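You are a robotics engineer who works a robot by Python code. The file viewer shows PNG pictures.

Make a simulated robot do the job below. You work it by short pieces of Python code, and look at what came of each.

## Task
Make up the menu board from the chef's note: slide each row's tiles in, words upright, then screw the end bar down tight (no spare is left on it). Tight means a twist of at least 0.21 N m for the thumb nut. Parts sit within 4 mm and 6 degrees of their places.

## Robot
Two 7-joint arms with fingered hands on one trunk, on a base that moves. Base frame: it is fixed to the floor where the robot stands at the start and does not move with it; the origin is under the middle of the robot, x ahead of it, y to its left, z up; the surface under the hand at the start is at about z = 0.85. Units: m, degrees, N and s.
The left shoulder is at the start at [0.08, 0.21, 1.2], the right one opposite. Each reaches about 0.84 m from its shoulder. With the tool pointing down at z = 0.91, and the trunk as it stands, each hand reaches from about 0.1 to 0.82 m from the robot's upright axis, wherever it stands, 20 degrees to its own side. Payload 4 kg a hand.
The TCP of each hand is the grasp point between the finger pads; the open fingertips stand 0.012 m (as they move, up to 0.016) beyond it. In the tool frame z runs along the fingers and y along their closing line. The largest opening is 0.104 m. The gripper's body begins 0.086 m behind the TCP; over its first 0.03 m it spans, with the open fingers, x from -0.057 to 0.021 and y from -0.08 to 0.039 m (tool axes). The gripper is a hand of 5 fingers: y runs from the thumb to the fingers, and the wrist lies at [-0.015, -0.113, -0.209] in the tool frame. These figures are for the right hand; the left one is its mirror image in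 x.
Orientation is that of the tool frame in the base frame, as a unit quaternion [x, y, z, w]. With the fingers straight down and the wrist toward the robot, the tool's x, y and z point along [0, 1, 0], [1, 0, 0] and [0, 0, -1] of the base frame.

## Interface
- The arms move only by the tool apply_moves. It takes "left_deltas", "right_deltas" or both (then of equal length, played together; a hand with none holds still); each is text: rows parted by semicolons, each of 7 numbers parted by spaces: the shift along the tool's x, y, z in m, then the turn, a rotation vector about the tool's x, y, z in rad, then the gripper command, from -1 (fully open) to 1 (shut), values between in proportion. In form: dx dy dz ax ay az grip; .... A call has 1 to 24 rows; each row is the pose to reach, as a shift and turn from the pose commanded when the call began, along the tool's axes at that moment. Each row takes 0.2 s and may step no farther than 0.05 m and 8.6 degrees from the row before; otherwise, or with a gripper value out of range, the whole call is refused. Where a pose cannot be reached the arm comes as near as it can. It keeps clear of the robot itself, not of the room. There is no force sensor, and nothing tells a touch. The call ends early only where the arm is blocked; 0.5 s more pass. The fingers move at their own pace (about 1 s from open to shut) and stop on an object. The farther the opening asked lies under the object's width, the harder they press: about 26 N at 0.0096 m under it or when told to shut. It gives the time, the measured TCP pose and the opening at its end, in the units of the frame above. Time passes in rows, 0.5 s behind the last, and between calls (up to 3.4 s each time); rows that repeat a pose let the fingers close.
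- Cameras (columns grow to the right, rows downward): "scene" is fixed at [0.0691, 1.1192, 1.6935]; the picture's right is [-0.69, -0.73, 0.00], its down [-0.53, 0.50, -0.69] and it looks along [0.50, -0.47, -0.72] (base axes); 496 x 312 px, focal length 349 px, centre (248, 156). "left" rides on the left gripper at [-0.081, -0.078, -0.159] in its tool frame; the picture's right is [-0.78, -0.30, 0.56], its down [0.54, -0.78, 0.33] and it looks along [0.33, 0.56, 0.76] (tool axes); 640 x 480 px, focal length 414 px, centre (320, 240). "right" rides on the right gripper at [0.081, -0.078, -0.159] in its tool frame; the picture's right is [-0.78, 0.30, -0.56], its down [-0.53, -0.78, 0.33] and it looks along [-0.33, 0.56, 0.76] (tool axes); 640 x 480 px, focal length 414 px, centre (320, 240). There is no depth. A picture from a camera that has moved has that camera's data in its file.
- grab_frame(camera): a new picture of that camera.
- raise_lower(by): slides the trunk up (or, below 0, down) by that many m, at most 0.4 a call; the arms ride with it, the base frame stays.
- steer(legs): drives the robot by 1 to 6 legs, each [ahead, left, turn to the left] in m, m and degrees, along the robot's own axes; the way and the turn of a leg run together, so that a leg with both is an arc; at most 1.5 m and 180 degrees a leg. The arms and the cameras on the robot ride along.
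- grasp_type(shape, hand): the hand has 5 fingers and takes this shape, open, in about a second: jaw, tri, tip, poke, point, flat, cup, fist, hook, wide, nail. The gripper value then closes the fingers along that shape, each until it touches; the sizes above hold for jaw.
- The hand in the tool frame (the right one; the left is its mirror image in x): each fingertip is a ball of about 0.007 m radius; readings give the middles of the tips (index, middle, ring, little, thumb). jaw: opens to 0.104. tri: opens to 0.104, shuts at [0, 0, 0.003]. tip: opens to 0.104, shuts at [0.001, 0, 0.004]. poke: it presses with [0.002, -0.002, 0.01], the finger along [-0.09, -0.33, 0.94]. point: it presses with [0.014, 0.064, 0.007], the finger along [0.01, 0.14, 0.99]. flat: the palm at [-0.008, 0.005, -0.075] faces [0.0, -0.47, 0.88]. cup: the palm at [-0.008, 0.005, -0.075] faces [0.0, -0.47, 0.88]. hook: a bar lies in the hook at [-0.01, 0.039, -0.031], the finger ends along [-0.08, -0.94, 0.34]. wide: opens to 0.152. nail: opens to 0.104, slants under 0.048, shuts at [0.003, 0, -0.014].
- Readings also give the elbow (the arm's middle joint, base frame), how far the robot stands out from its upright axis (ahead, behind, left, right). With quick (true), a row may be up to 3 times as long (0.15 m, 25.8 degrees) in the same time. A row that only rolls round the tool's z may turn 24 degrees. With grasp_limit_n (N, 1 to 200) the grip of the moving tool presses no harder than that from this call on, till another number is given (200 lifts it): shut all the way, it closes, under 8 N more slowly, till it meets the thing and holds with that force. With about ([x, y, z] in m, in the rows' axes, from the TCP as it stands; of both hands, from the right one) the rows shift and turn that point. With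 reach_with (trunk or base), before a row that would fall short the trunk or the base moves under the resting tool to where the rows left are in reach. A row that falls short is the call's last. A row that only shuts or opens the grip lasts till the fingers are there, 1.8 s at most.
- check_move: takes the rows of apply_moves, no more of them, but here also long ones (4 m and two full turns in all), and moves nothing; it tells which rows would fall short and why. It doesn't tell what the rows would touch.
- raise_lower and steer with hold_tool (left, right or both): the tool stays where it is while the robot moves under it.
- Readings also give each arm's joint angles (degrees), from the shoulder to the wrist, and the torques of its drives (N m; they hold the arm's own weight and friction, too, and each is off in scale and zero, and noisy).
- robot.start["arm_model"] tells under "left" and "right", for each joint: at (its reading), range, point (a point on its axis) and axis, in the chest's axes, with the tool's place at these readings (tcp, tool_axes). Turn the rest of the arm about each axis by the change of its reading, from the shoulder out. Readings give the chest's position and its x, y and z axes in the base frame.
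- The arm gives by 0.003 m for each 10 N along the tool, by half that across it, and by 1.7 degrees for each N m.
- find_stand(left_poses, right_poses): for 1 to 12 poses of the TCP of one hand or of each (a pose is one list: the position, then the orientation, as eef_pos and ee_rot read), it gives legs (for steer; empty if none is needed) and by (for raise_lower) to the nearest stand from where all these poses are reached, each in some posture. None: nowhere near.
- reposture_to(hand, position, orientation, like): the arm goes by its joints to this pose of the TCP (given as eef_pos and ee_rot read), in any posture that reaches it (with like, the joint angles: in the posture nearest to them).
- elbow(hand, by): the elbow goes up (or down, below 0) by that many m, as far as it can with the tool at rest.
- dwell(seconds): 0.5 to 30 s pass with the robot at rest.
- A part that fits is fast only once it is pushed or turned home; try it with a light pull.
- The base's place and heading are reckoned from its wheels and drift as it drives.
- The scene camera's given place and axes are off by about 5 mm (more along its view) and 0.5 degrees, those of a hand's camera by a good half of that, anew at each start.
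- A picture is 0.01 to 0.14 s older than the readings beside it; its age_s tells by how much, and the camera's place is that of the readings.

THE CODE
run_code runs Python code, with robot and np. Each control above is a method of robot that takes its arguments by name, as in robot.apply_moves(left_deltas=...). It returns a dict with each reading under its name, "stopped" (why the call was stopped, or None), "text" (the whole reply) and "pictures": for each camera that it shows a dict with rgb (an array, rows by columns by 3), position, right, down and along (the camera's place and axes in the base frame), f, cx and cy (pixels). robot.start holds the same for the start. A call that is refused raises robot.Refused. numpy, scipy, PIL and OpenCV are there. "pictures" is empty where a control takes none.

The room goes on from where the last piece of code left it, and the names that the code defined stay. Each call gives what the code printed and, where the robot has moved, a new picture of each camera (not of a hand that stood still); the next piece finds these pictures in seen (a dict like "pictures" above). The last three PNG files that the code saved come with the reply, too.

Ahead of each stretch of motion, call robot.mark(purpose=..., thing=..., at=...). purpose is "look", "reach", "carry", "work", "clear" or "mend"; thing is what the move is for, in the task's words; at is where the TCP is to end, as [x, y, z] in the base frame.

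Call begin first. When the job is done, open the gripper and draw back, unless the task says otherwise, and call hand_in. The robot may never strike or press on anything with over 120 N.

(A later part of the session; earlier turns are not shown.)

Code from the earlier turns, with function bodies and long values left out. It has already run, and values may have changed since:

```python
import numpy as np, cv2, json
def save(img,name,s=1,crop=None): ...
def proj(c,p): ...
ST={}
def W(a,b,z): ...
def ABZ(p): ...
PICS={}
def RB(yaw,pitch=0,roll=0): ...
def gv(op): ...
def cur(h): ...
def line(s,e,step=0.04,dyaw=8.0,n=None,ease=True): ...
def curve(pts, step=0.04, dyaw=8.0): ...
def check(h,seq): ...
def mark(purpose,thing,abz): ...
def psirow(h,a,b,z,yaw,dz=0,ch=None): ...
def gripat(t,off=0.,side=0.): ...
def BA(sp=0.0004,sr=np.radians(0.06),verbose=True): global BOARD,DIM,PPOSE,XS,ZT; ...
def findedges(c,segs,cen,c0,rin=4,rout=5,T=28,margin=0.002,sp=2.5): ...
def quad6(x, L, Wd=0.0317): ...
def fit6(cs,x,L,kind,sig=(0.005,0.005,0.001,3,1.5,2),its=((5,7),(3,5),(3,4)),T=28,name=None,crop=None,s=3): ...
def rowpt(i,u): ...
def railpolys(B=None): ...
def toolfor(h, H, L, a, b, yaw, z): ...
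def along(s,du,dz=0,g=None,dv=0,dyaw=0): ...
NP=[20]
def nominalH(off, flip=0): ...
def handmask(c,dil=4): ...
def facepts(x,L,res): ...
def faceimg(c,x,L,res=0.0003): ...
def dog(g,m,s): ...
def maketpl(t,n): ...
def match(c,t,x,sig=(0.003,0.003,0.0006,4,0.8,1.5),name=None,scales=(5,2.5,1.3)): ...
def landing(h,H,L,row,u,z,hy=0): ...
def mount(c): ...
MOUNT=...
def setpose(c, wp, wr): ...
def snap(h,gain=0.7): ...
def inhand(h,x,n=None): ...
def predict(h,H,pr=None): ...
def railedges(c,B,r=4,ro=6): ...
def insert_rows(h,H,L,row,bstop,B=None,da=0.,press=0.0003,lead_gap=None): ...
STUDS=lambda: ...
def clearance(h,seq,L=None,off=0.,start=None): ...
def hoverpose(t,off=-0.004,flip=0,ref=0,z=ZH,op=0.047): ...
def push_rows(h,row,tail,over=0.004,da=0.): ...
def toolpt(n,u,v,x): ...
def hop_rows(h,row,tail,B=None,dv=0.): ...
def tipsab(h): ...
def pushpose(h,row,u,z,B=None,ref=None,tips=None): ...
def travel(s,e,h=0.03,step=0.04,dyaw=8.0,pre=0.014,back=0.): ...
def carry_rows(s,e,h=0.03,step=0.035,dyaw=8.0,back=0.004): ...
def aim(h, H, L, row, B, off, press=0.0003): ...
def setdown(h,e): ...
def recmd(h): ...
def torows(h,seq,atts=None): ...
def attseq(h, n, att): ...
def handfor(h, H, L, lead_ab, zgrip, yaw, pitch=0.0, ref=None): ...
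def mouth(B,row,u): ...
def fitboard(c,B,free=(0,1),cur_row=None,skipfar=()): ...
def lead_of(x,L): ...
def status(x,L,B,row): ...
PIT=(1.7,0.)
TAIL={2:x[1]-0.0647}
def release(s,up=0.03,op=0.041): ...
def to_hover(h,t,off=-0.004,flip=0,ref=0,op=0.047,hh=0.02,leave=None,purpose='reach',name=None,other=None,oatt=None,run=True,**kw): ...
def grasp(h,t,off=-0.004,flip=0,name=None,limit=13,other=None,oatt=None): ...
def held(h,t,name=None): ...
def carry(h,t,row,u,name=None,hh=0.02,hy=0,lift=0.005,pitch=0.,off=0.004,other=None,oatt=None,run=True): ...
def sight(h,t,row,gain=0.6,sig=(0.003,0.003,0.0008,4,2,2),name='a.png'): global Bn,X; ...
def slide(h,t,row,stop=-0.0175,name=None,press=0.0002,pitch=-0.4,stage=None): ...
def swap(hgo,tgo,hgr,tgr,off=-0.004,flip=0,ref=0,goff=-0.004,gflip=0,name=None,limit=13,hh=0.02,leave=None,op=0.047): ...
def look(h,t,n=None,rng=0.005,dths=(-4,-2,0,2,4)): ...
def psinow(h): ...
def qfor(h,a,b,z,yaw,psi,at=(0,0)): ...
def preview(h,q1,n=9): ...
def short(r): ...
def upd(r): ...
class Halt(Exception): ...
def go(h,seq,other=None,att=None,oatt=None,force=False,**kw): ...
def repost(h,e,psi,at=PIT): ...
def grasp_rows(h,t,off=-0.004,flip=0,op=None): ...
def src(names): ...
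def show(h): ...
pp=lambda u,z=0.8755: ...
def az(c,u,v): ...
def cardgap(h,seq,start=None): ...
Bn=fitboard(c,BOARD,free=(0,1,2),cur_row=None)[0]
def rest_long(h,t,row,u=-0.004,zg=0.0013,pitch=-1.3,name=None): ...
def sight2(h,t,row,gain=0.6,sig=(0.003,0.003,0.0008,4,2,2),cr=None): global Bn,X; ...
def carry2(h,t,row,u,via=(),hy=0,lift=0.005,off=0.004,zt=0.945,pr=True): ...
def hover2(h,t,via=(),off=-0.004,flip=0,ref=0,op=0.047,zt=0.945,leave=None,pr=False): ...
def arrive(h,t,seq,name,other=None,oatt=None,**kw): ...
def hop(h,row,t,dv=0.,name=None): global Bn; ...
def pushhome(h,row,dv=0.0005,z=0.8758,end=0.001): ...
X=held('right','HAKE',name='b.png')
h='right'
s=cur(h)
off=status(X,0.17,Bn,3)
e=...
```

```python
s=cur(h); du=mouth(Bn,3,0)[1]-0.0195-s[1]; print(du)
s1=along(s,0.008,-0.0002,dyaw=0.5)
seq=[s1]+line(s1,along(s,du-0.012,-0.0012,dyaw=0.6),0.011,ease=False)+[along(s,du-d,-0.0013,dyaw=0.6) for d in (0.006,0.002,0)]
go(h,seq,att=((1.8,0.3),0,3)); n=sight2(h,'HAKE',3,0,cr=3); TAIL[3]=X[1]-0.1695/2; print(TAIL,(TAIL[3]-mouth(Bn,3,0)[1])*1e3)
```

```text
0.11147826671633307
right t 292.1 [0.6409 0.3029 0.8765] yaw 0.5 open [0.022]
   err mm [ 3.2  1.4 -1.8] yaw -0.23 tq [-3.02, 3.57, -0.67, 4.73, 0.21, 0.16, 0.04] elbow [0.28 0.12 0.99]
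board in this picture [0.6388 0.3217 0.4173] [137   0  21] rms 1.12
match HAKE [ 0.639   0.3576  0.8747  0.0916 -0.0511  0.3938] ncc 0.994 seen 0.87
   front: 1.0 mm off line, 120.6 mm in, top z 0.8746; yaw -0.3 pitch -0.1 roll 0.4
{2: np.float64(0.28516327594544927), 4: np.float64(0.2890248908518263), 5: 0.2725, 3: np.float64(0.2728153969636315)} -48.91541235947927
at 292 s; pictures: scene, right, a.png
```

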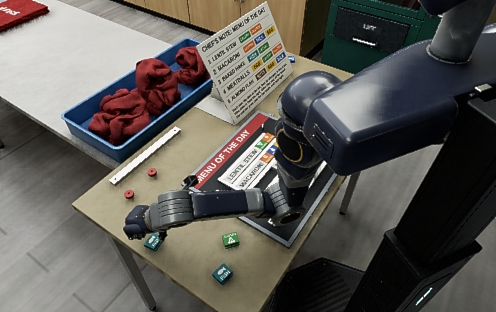

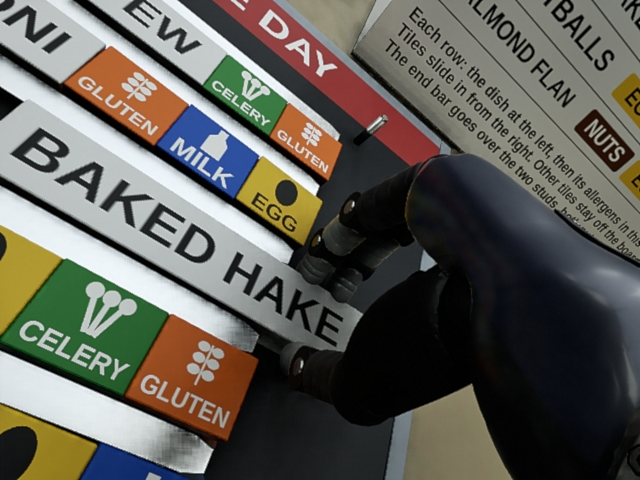

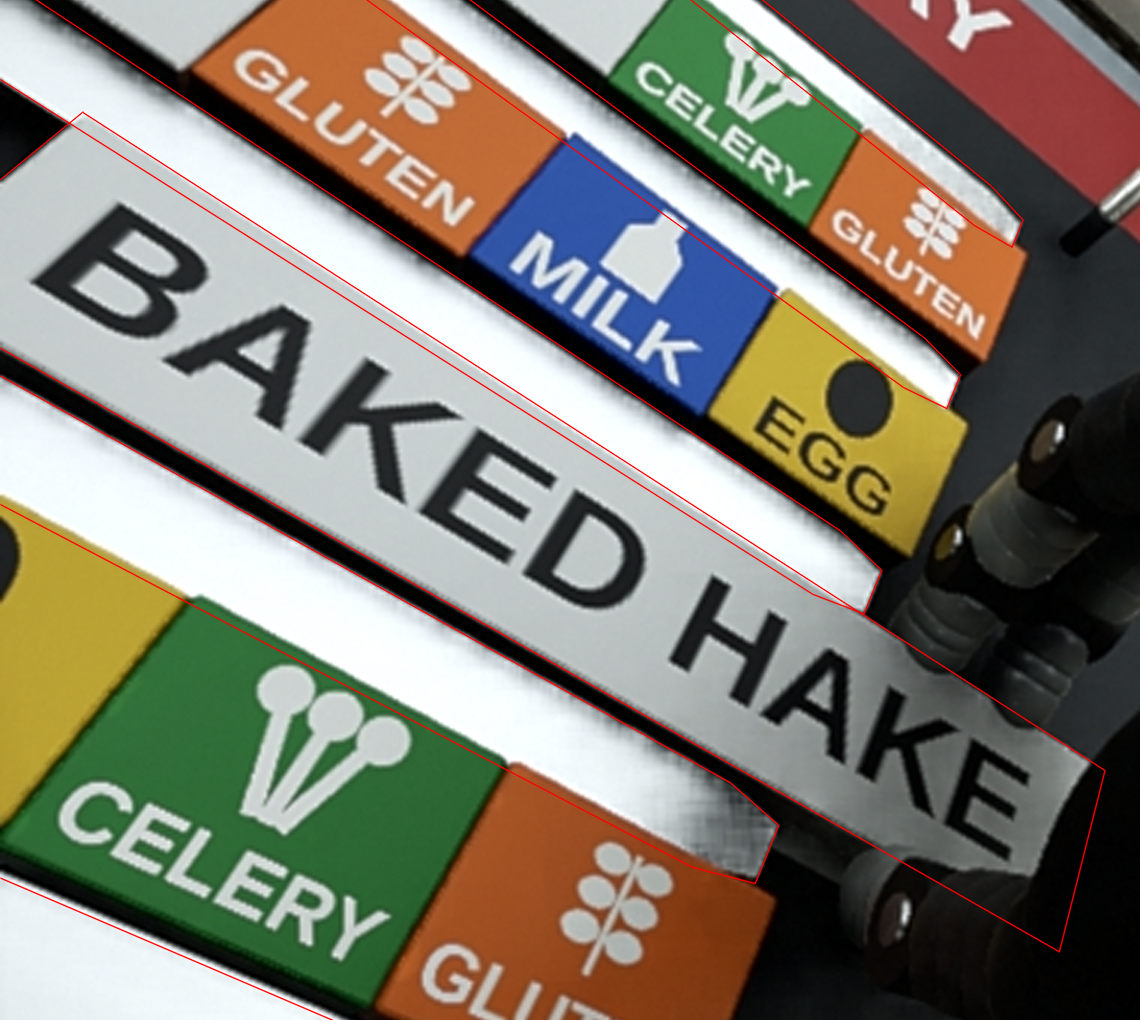

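```python
def camat(h,s,at=(0,0)):
    t,M=MOUNT[h]; R=RB(s[3],*at); c=dict(PICS['R%d'%NP[0]] if h=='right' else PICS['L110']); c['position']=W(*s[:3])+R@t; c['right'],c['down'],c['along']=(R@M).T; return c
for s_ in [(0.58,0.02,0.95,70),(0.58,0.02,0.92,70),(0.60,0.03,0.93,75),(0.60,0.03,0.95,80),(0.57,0.03,0.95,65),(0.56,0.03,0.96,70),(0.60,0.03,0.98,70)]:
  for at_ in ((0,0),(12,0),(22,0)):
    c=camat('right',s_,at_); print(s_,at_,[proj(c,W(*st,0.885)).round(0) for st in STUDS()],psirow('right',*s_) if at_[0]==0 else '')
```

```text
(0.58, 0.02, 0.95, 70) (0, 0) [array([434.,  95.]), array([198., -44.])] ..........|.....01345|678999998642
(0.58, 0.02, 0.95, 70) (12, 0) [array([387., 140.]), array([168.,  15.])] 
(0.58, 0.02, 0.95, 70) (22, 0) [array([354., 176.]), array([143.,  59.])] 
(0.58, 0.02, 0.92, 70) (0, 0) [array([456.,  78.]), array([212., -79.])] ..........|....012346|789999999752
(0.58, 0.02, 0.92, 70) (12, 0) [array([406., 123.]), array([182., -16.])] 
(0.58, 0.02, 0.92, 70) (22, 0) [array([371., 159.]), array([158.,  30.])] 
(0.6, 0.03, 0.93, 75) (0, 0) [array([453., 104.]), array([212., -61.])] ..........|....012345|678888888642
(0.6, 0.03, 0.93, 75) (12, 0) [array([406., 146.]), array([182.,  -0.])] 
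(0.6, 0.03, 0.93, 75) (22, 0) [array([373., 179.]), array([158.,  45.])] 
(0.6, 0.03, 0.95, 80) (0, 0) [array([454., 136.]), array([233., -24.])] ..........|.....00123|456788888642
(0.6, 0.03, 0.95, 80) (12, 0) [array([410., 175.]), array([201.,  33.])] 
(0.6, 0.03, 0.95, 80) (22, 0) [array([378., 207.]), array([175.,  76.])] 
(0.57, 0.03, 0.95, 65) (0, 0) [array([424.,  85.]), array([177., -41.])] ..........|....012356|789999998642
(0.57, 0.03, 0.95, 65) (12, 0) [array([378., 131.]), array([149.,  16.])] 
(0.57, 0.03, 0.95, 65) (22, 0) [array([345., 167.]), array([125.,  59.])] 
(0.56, 0.03, 0.96, 70) (0, 0) [array([440., 115.]), array([216., -11.])] ..........|.....01234|678999998642
(0.56, 0.03, 0.96, 70) (12, 0) [array([395., 157.]), array([185.,  44.])] 
(0.56, 0.03, 0.96, 70) (22, 0) [array([362., 192.]), array([160.,  86.])] 
(0.6, 0.03, 0.98, 70) (0, 0) [array([402., 111.]), array([159., -18.])] ..........|.....01234|678999998642
(0.6, 0.03, 0.98, 70) (12, 0) [array([360., 155.]), array([130.,  37.])] 
(0.6, 0.03, 0.98, 70) (22, 0) [array([329., 191.]), array([105.,  80.])]
at 292 s; pictures: none, as the robot has not moved
```

```python
e=np.array([0.58,0.035,0.95,62,gv(0.047)]); atp=(25,0)
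c=camat('right',e,atp); print([proj(c,W(*st,0.885)).round(0) for st in STUDS()],ABZ(c['position']))
s=cur('right'); seq=release(s); seq+=curve([seq[-1],np.r_[seq[-1][:2],0.945,seq[-1][3],e[4]],e],0.035,6.5)
assert clearance('right',seq)>0.002
g=grasp_rows('left','FISH_F',-0.004,0); k=len(seq)-len(g)-4; oth=[cur('left')]*k+g
mark('reach','FISH tile',g[-1]); go('right',seq,other=oth,att=(atp,3,len(seq)-1),oatt=(PIT,k,k+1),grasp_limit_n=13)
X=held('left','FISH_F'); nR=snap('right',0.5)
seq,at,cl=carry2('left','FISH_F',3,-0.049-0.0095,via=[(0.90,0.70,8),(0.82,0.38,2)],pr=False); assert cl>0.004
mark('carry','FISH tile',seq[-1]); go('left',seq,att=(at,2,len(seq)-3)); sight('left','FISH_F',3); print(ST['left_joint angles'])
nR=snap('right',0); save(PICS[nR]['rgb'],'b.png',2)
```

```text
[array([320., 169.]), array([86., 62.])] [ 0.4437 -0.0487  1.0611]
   rows 14 stud clearance 79.4 mm (row 1), over tiles 9000.0 mm (row None)
right t 295.5 [0.5813 0.0361 0.9499] yaw 62.1 open [0.0453]
   err mm [ 1.3  1.1 -0.1] yaw 0.07 tq [-2.7, 10.79, 2.28, 2.49, 1.86, -0.39, 0.02] elbow [0.24 0.01 1.1 ]
left t 295.5 [0.7761 0.8291 0.8638] yaw 9.5 open [0.0288]
   err mm [ 0.3 -0.3 -0.5] yaw 0.14 tq [0.04, 3.11, -0.3, 2.78, 0.47, 0.83, -0.08] elbow [0.49 0.6  0.95]
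   fused-cmd [ 0.5 -0.6 -0.7] rot [-0.11  0.19  0.12]
match FISH_F [ 0.7742  0.8329  0.8615 10.4397 -0.2283 -0.9252] ncc 0.991 seen 0.66
   in hand [ 0.0041 -0.0013  0.0024] [[-0.0088, 0.0204, 0.0043], [0.0089, 0.0193, 0.0043], [-0.0001, -0.0233, 0.0032]]
   fused-cmd [0.8 0.2 0. ] rot [ 0.2  -0.13  0.02]
   rows 23 stud clearance 40.9 mm (row 17), over tiles 37.8 mm (row 18)
   card gap 113 mm (row 15)
left t 301.3 [0.6425 0.2378 0.8823] yaw -0.6 open [0.0265]
   err mm [ 1.  -1.4 -0.1] yaw 0.02 tq [0.35, 9.42, -0.69, 2.9, -0.91, 0.46, -0.1] elbow [0.46 0.52 0.97]
   fused-cmd [ 0.9 -1.3  0.1] rot [-0.02  0.19  0.09]
board in this picture [0.6386 0.3206 0.4173] [18  0  6] rms 0.09
match FISH_F [ 0.6411  0.2423  0.8799  0.3284 -1.2752  0.14  ] ncc 0.988 seen 0.67
   front: 2.0 mm off line, -58.6 mm in, top z 0.8794; yaw -0.1 pitch -1.3 roll 0.1
[-63.8, 23.8, 16.2, 86.8, -45.5, -97.5, 68.0]
at 301 s; pictures: scene, right, left, a.png, b.png
```

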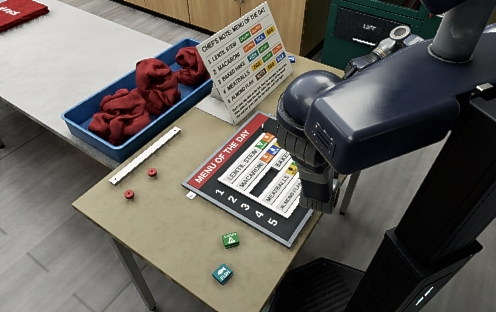

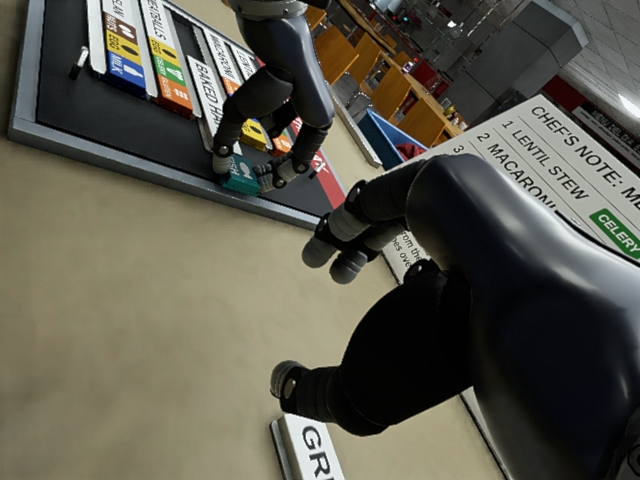

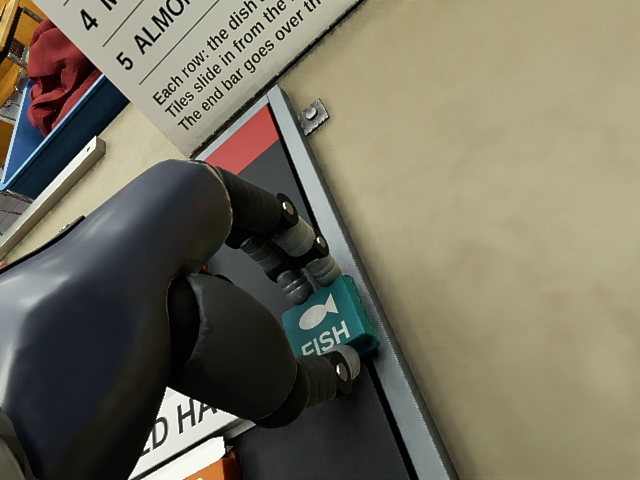

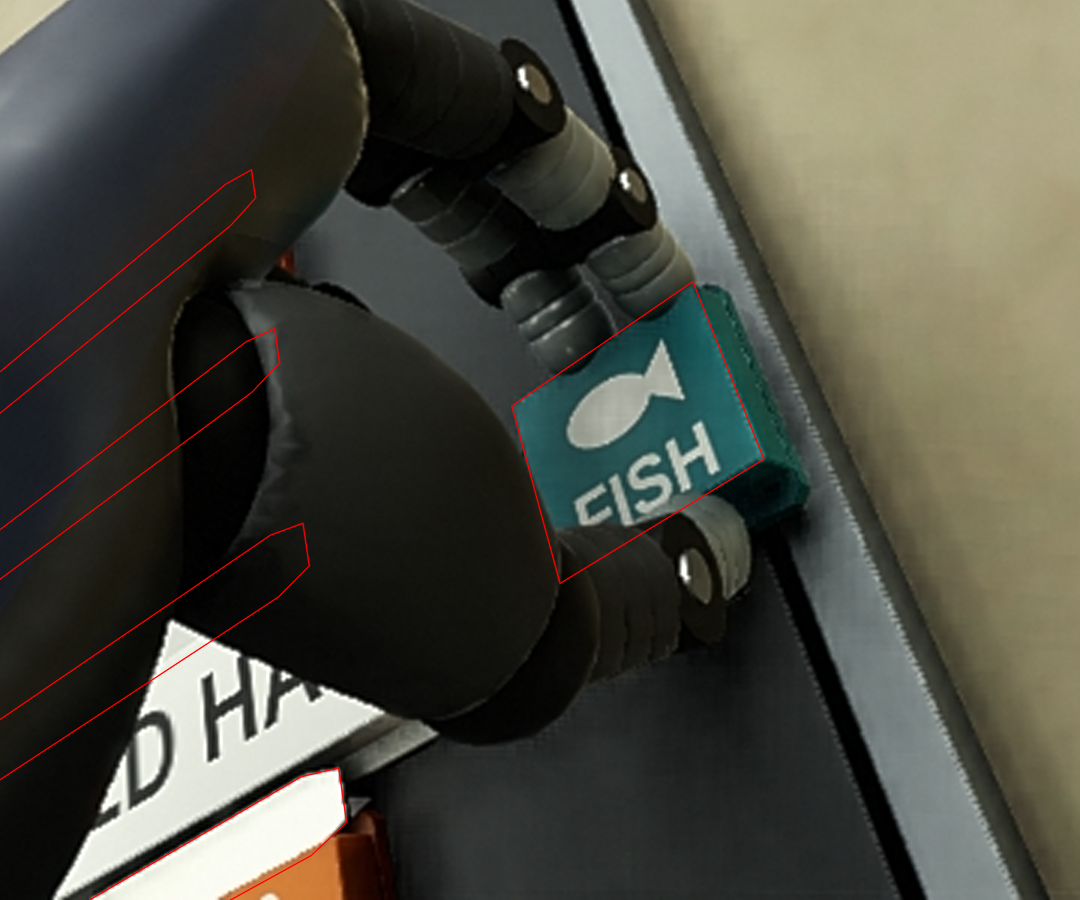

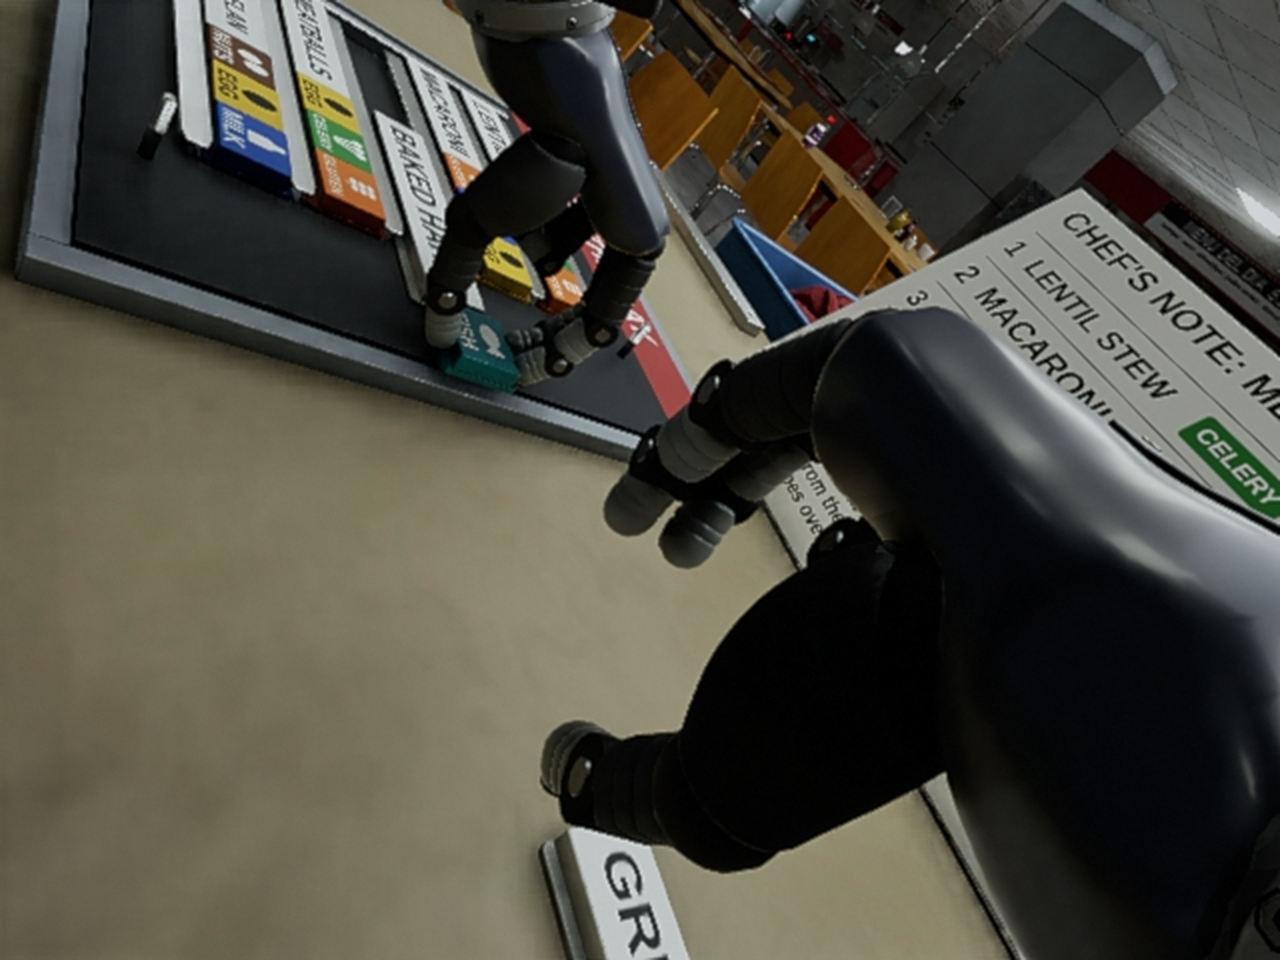

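```python
TAIL[3]=mouth(Bn,3,0)[1]-0.049
n=slide('left','FISH_F',3,name='FISH tile',stage=0.012); print(ST['left_joint angles'])
```

```text
correction [-1.9 -0.  -5.2] yaw 0.05 att [2.2415 1.1179]
left t 302.9 [0.6381 0.2605 0.8782] yaw -0.6 open [0.027]
   err mm [-1.9  0.6  0.9] yaw -0.02 tq [0.11, 7.6, -0.38, 2.34, -0.76, 0.12, -0.14] elbow [0.46 0.55 0.96]
left t 304.5 [0.6392 0.3044 0.8773] yaw -0.6 open [0.0273]
   err mm [-0.5  1.3  0. ] yaw -0.02 tq [0.45, 6.01, 0.27, 2.31, -0.77, 0.28, -0.14] elbow [0.47 0.59 0.96]
board in this picture [0.6378 0.3215 0.4173] [30  0  0] rms 0.07
match FISH_F [ 0.6384  0.3083  0.8749  0.0945 -0.5044  0.0413] ncc 0.988 seen 0.66
   front: 0.6 mm off line, 6.5 mm in, top z 0.8747; yaw -0.3 pitch -0.5 roll 0.0
   tail -33.0 mm from the mouth
[-64.9, 12.0, 16.2, 100.1, -43.0, -100.3, 67.0]
at 305 s; pictures: scene, left, a.png
```

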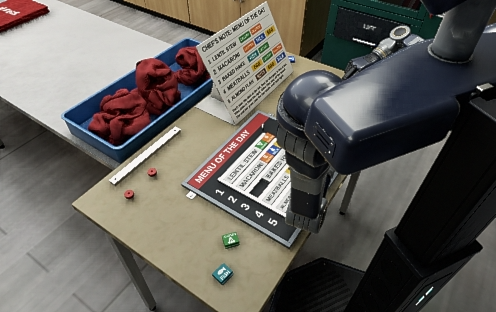

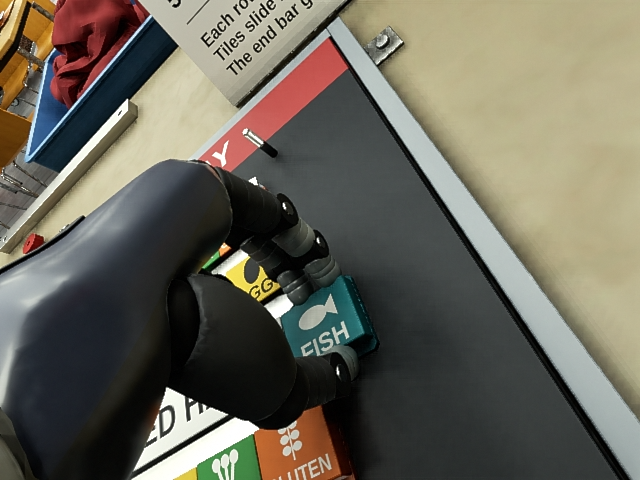

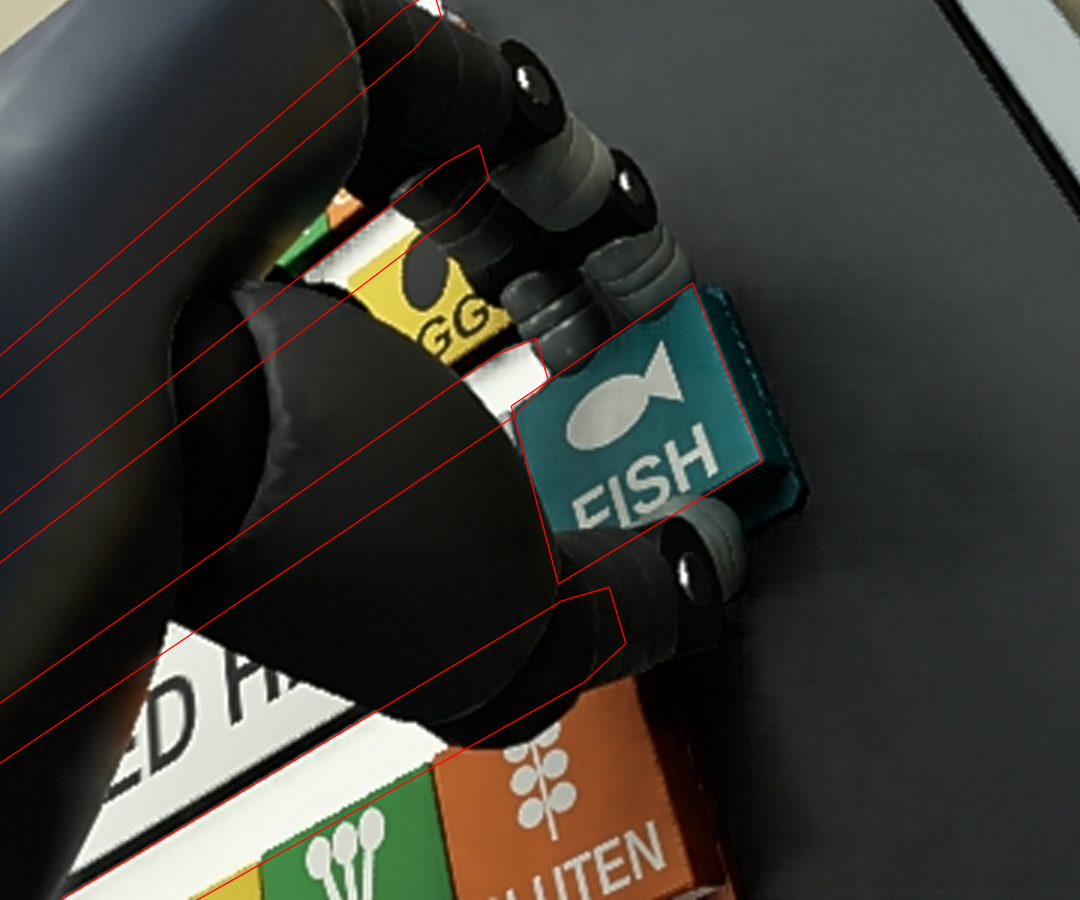

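```python
seq,cl=hover2('left','CEL_N',via=[(0.84,0.40,25),(0.86,0.66,100)],ref=143,pr=True); print(cl)
r=check('left',seq); r=check('left',seq[2::2]+[along(seq[-1],0,-0.029)]+seq[::-1][1:-3:2])
for psi in (-20,0,20,40,60): print(psi,*[np.round(v,2) for v in qfor('left',0.615,0.715,0.865,143,psi,PIT)])
```

```text
[ 0.64   0.303  0.877 -0.547  0.212] .....01365|4322110001|122345678654
[0.649 0.305 0.914 0.956 0.174] 0001234543|2100......|.01234567875
[ 0.724  0.382  0.936 22.435  0.118] 5666765321|0.........|...012356776
[ 0.759  0.46   0.941 46.063  0.104] 999764310.|..........|.....1235444
[ 0.766  0.533  0.941 69.691  0.099] 9875420...|..........|.....0121111
[ 0.748  0.601  0.939 93.319  0.097] 865310....|..........|............
[  0.705   0.662   0.934 116.947   0.096] 6431......|..........|.....0111110
[  0.628   0.712   0.916 140.502   0.096] 6420......|..........|.....1355554
[  0.615   0.716   0.893 143.058   0.096] 65310.....|..........|....02345543
   rows 25 stud clearance 56.7 mm (row 6), over tiles 25.3 mm (row 1)
   card gap 136 mm (row 7)
0.025293098379827295
every row is in reach
left fingertips at the last pose, as now bent (base frame): [[0.432, 0.848, 0.889], [0.426, 0.832, 0.889], [0.443, 0.808, 0.957], [0.44, 0.796, 0.962], [0.467, 0.823, 0.888]]
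every row is in reach
left fingertips at the last pose, as now bent (base frame): [[0.589, 0.435, 0.91], [0.585, 0.451, 0.911], [0.556, 0.46, 0.979], [0.551, 0.471, 0.984], [0.547, 0.433, 0.91]]
-20 [ -68.69   17.08  113.42  114.43  -54.8  -124.    106.7 ] -9.0 [0.44 0.53 0.97]
0 [-146.95    5.22 -180.    114.43  -33.75 -135.81  122.36] -39.95 [0.42 0.62 0.95]
20 [ 134.8    17.08 -113.42  114.43   -4.64 -141.44  146.44] -27.8 [0.43 0.71 0.97]
40 [ 119.87   32.77 -110.65  114.43   26.06 -138.25  172.14] -23.25 [0.46 0.79 1.  ]
60 [ 110.07   48.34 -114.04  114.43   49.48 -127.86 -169.69] -12.86 [0.5  0.85 1.06]
at 305 s; pictures: scene
```

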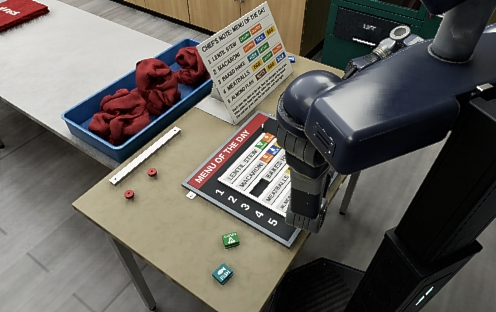

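```python
n=arrive('left','CEL_N',seq,'CELERY tile'); print(psinow('left'))
```

```text
left t 311.3 [0.6166 0.7168 0.8935] yaw 142.8 open [0.0463]
   err mm [1.6 1.1 0.5] yaw -0.21 tq [0.36, 5.27, -3.22, 1.68, -0.95, -0.02, -0.07] elbow [0.52 0.4  1.06]
   fused-cmd [1.7 1.1 0.7] rot [-0.19 -0.14 -0.15]
L124 CEL_N [  0.6126   0.7125 143.0578] -> [  0.6121   0.7109 142.4187   0.0399   0.0314] [27 23 14 19] 0.2
[-42.9, 49.1, 109.7, 118.7, -84.2, -96.2, 89.3]
-59.0
at 311 s; pictures: scene, left, a.png
```

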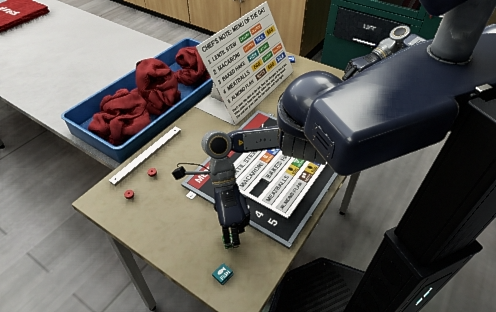

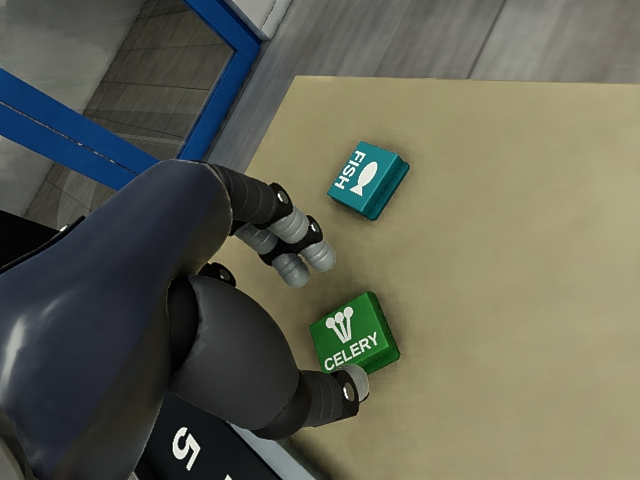

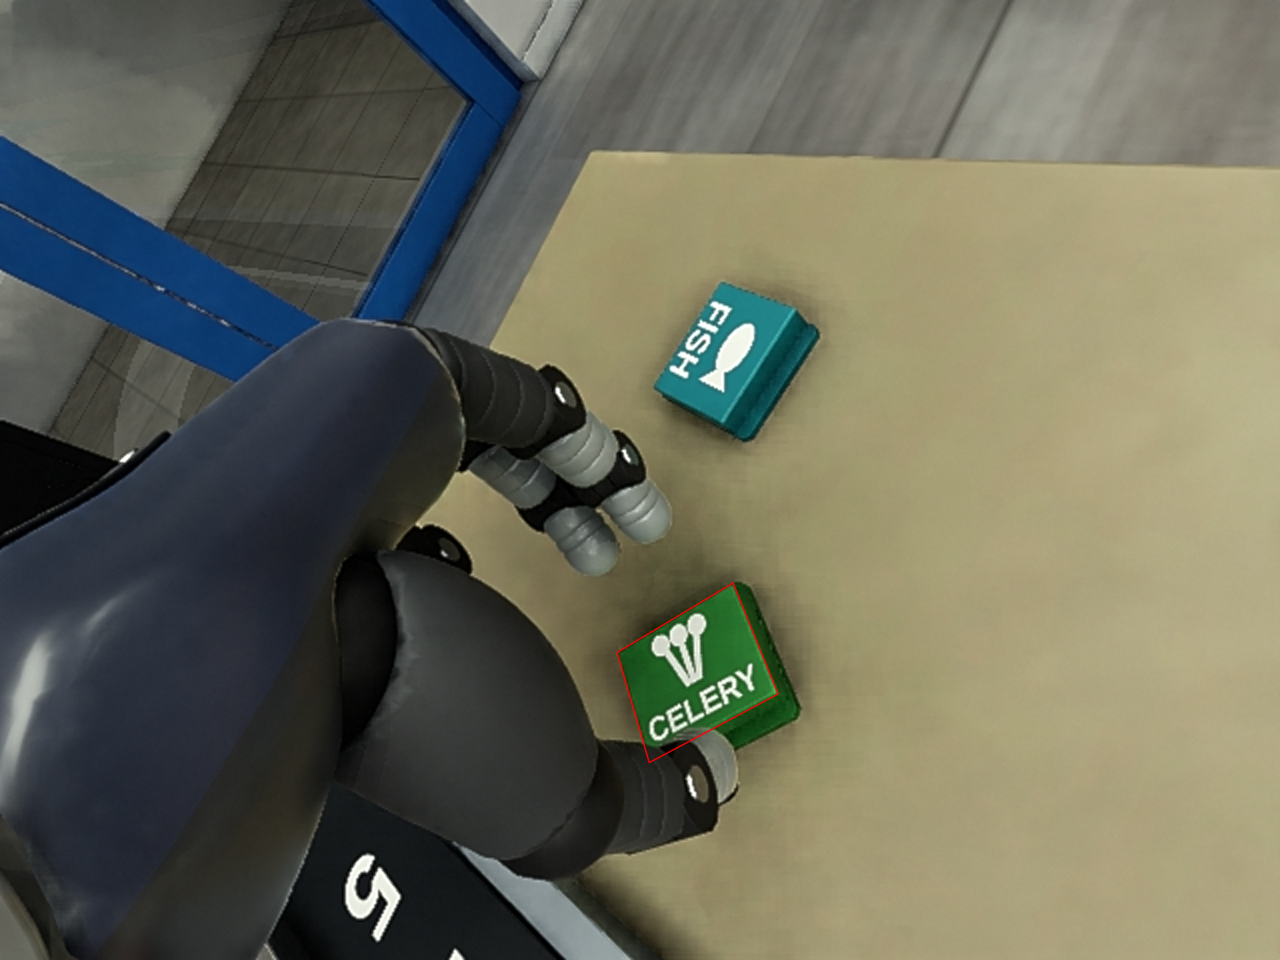

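```python
X=grasp('left','CEL_N',name='CELERY tile')
seq,at,cl=carry2('left','CEL_N',3,-0.033-0.0095,via=[(0.86,0.66,100),(0.84,0.40,25)],pr=False); assert cl>0.004
r=check('left',seq+[along(seq[-1],0.05,-0.005)])
mark('carry','CELERY tile',seq[-1]); go('left',seq,att=(at,2,len(seq)-3)); sight('left','CEL_N',3); print(ST['left_joint angles'])
```

```text
left t 314.3 [0.6138 0.7156 0.8623] yaw 142.4 open [0.0262]
   err mm [-0.7  1.5 -2. ] yaw 0.02 tq [-0.36, 6.11, -1.91, 1.47, -0.63, -0.09, -0.08] elbow [0.5  0.4  1.06]
   fused-cmd [-0.2  1.1 -1.7] rot [0.35 0.24 0.02]
match CEL_N [  0.6137   0.7102   0.8616 141.8838  -0.0764  -0.1403] ncc 0.993 seen 0.64
   in hand [ 0.0039 -0.0022  0.0017] [[-0.0091, 0.0189, 0.0041], [0.0086, 0.0201, 0.0037], [0.0003, -0.0233, 0.0029]]
   rows 24 stud clearance 44.4 mm (row 19), over tiles 34.4 mm (row 20)
   card gap 128 mm (row 18)
every row is in reach
left fingertips at the last pose, as now bent (base frame): [[0.581, 0.431, 0.874], [0.578, 0.449, 0.874], [0.547, 0.458, 0.941], [0.543, 0.469, 0.946], [0.538, 0.43, 0.873]]
left t 320.1 [0.6421 0.2561 0.8806] yaw 1.1 open [0.0265]
   err mm [-0.3  0.7 -1.2] yaw 0.12 tq [-0.12, 8.04, -4.48, 2.03, -0.67, 0.65, -0.1] elbow [0.32 0.49 1.04]
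   fused-cmd [-0.2 -0.3 -0.8] rot [ 0.07 -0.14  0.12]
board in this picture [0.639  0.3188 0.4173] [24  0  1] rms 0.06
match CEL_N [ 0.6403  0.259   0.879   0.4932 -0.5037  0.1873] ncc 0.987 seen 0.65
   front: 0.8 mm off line, -40.0 mm in, top z 0.8789; yaw 0.1 pitch -0.5 roll 0.2
[-101.5, 44.9, 79.9, 90.5, -75.3, -72.8, 53.7]
at 320 s; pictures: scene, left, a.png
```

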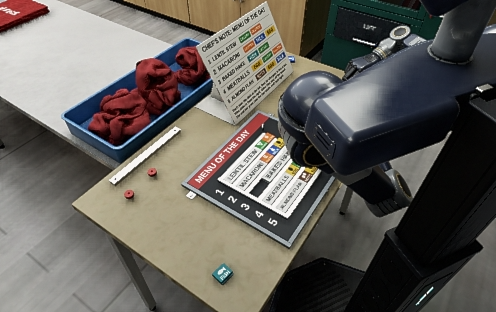

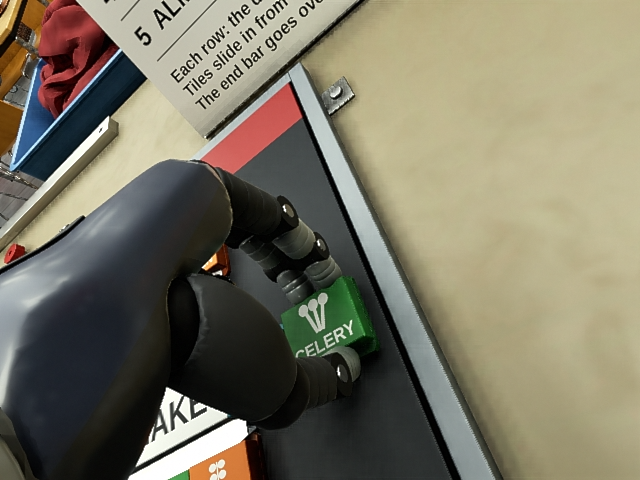

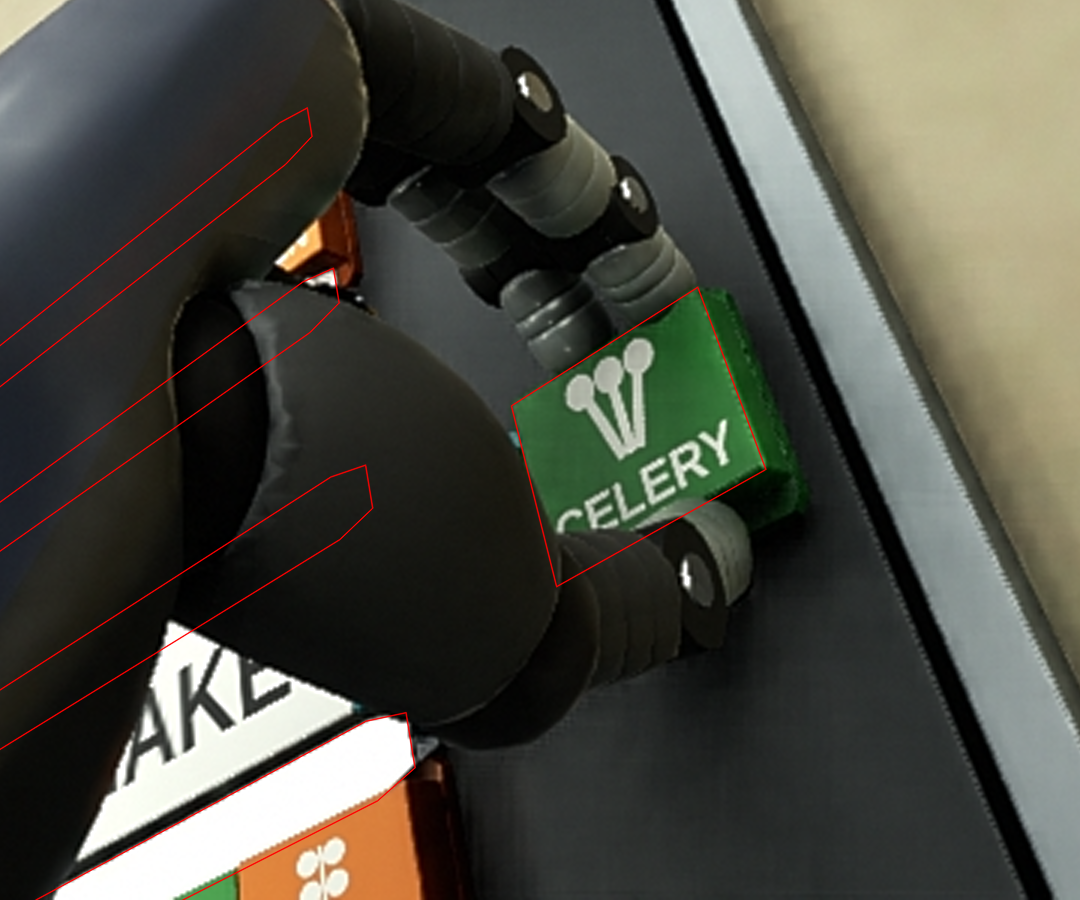

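```python
s=cur('left'); test=[along(s,0,-0.004),along(s,0.025,-0.004),along(s,0.047,-0.004),along(s,0.047,0.012),along(s,0.03,0.013,dyaw=-10),along(s,0.012,0.011,dyaw=-20),along(s,0.012,-0.005,dyaw=-20),along(s,0.035,-0.005,dyaw=-20),along(s,0.055,-0.005,dyaw=-20),along(s,0.05,0.04,dyaw=-20),np.r_[0.8,0.42,0.95,-10,1],np.r_[1.02,0.61,0.9,0,1]]
r=check('left',test)
if 'every row' in r['text']:
    TAIL[3]=mouth(Bn,3,0)[1]-0.033
    n=slide('left','CEL_N',3,name='CELERY tile',stage=0.010,stop=-0.017); print(ST['left_joint angles'])
```

```text
every row is in reach
left fingertips at the last pose, as now bent (base frame): [[0.885, 0.811, 0.897], [0.883, 0.827, 0.897], [0.853, 0.838, 0.966], [0.849, 0.849, 0.971], [0.842, 0.81, 0.896]]
   correction [-0.8 -0.  -4.3] yaw -0.08 att [1.9282 0.0927]
left t 321.5 [0.6411 0.2733 0.8774] yaw 1.1 open [0.0265]
   err mm [-0.2  1.1  0.4] yaw 0.14 tq [0.39, 7.33, -4.38, 1.85, -0.7, 0.78, -0.13] elbow [0.31 0.5  1.03]
left t 322.9 [0.6411 0.3022 0.877 ] yaw 1.1 open [0.0265]
   err mm [ 0.   0.4 -0. ] yaw 0.14 tq [0.08, 6.33, -2.78, 2.56, -0.84, 0.71, -0.13] elbow [0.36 0.55 0.99]
board in this picture [0.6375 0.3215 0.4173] [27  0  0] rms 0.11
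match CEL_N [ 0.6396  0.3061  0.8748  0.6638 -0.4049  0.2644] ncc 0.985 seen 0.66
   front: 1.9 mm off line, 4.3 mm in, top z 0.8746; yaw 0.2 pitch -0.4 roll 0.3
   tail -35.2 mm from the mouth
[-107.3, 29.3, 75.5, 99.7, -62.0, -83.2, 55.1]
at 323 s; pictures: scene, left, a.png
```

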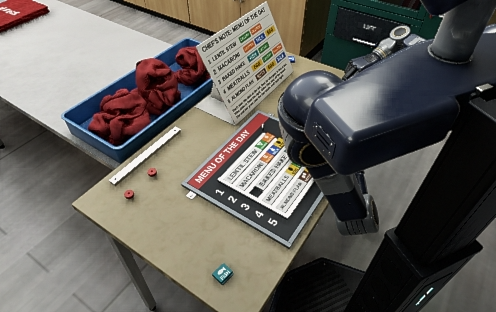

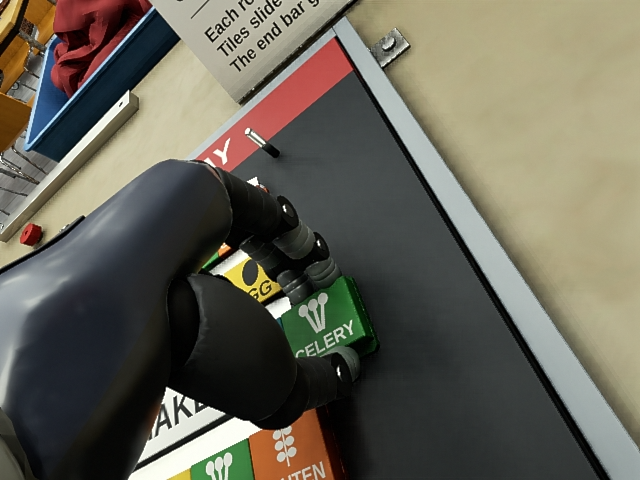

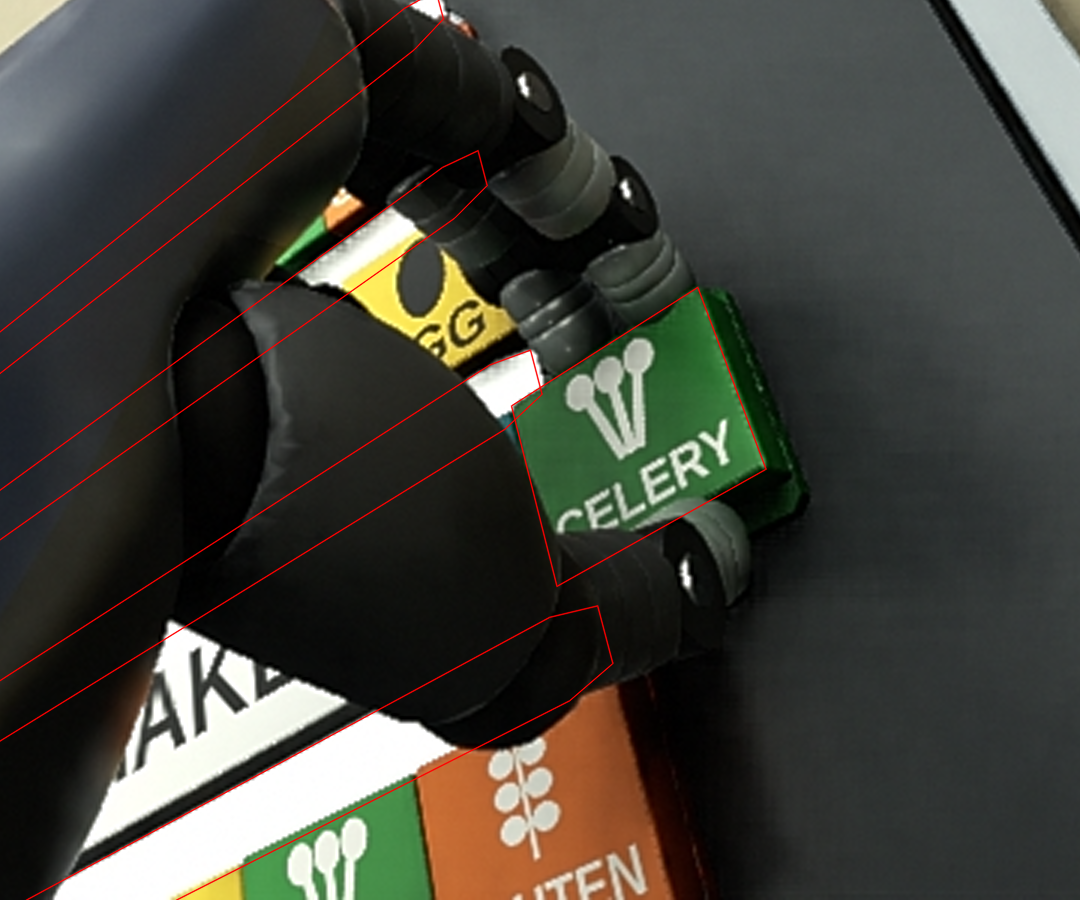

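```python
hop('left',3,'CEL_N',dv=-0.0014,name='CELERY tile'); print(ST['left_joint angles'])
```

```text
rows 10 stud clearance 77.3 mm (row 2), over tiles 25.0 mm (row 1)
left t 326.3 [0.6359 0.2701 0.8757] yaw -18.6 open [0.0093]
   err mm [-0.6  1.1 -0.7] yaw 0.18 tq [-0.08, 6.33, -1.01, 2.64, -0.62, 0.9, -0.06] elbow [0.42 0.57 0.96]
[array([0.6444, 0.2567, 0.8722]), array([0.6509, 0.2742, 0.8729]), array([0.6242, 0.2736, 0.8732])]
   fused-cmd [-1.   1.1 -0.3] rot [0.26 0.08 0.15]
board in this picture [0.6387 0.3208 0.4173] [24  0  2] rms 0.06
row line at [0.6387 0.3208]
[-91.0, 17.4, 51.5, 100.7, -41.4, -85.1, 44.3]
at 326 s; pictures: scene, left, a.png
```

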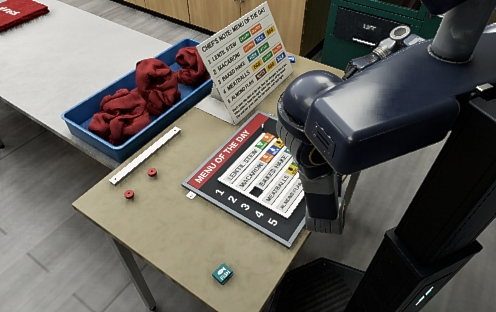

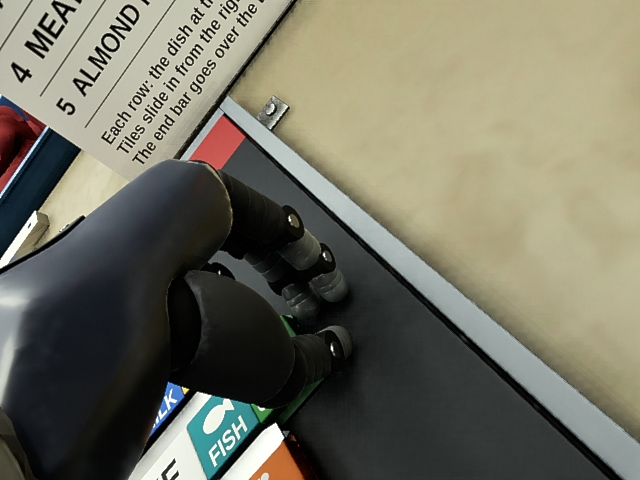

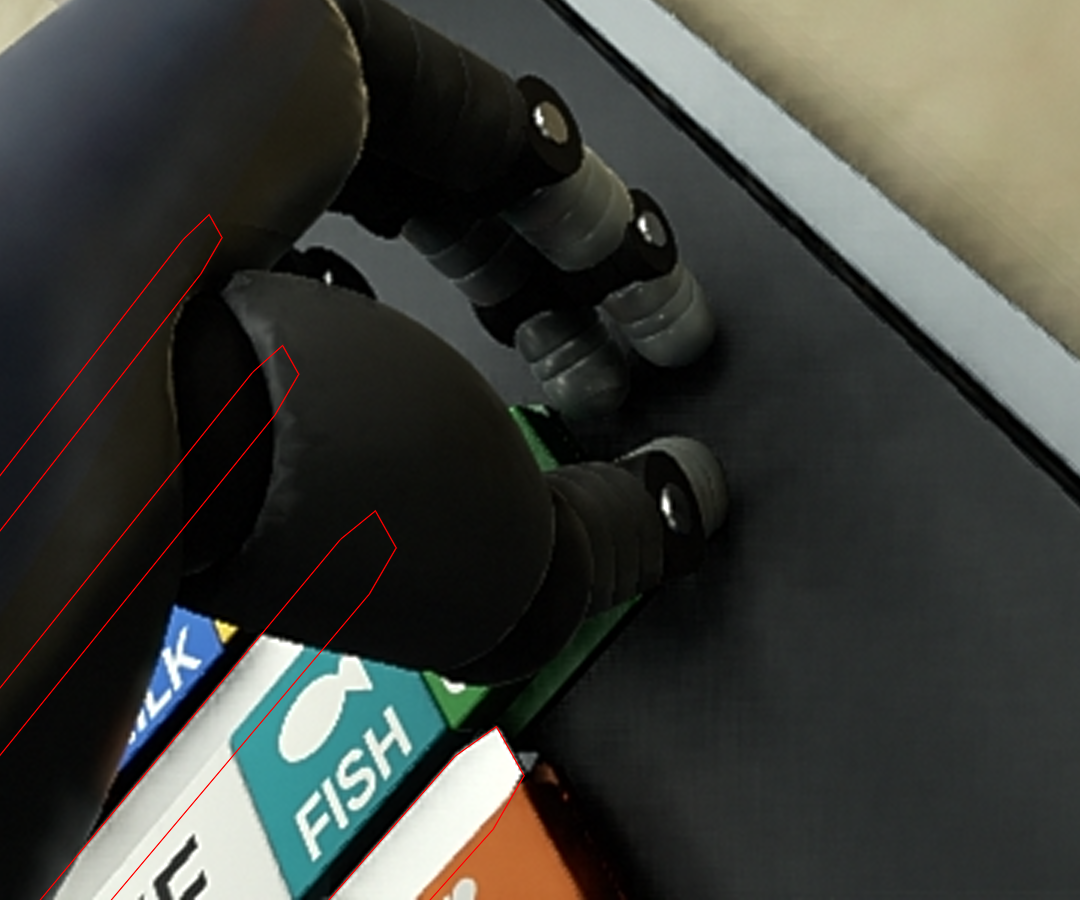

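```python
n=pushhome('left',3,dv=0.0005,z=0.8762,end=0.0005); nR=snap('right',0); save(PICS[nR]['rgb'],'b.png',3,(0,0,400,260))
```

```text
rows 9 stud clearance 84.1 mm (row 9), over tiles 24.2 mm (row 7)
left t 327.7 [0.6383 0.2955 0.8777] yaw -19.5 open [0.0092]
   err mm [ 0.1 -0.4  1.5] yaw -0.02 tq [0.37, 4.92, -0.42, 2.65, -0.7, 0.79, -0.12] elbow [0.44 0.6  0.95]
[array([0.6459, 0.2835, 0.872 ]), array([0.6527, 0.3009, 0.8727]), array([0.626 , 0.3007, 0.873 ])]
left t 329.0 [0.6391 0.3075 0.8769] yaw -19.5 open [0.0091]
   err mm [ 1.1 -1.9  0.7] yaw -0.02 tq [-0.11, 3.82, 0.7, 2.45, -0.72, 0.23, -0.23] elbow [0.45 0.62 0.95]
[array([0.6458, 0.297 , 0.872 ]), array([0.6526, 0.3144, 0.8727]), array([0.6267, 0.3124, 0.8725])]
board in this picture [0.6392 0.3202 0.4173] [30  0 11] rms 0.09
at 329 s; pictures: scene, left, a.png, b.png
```

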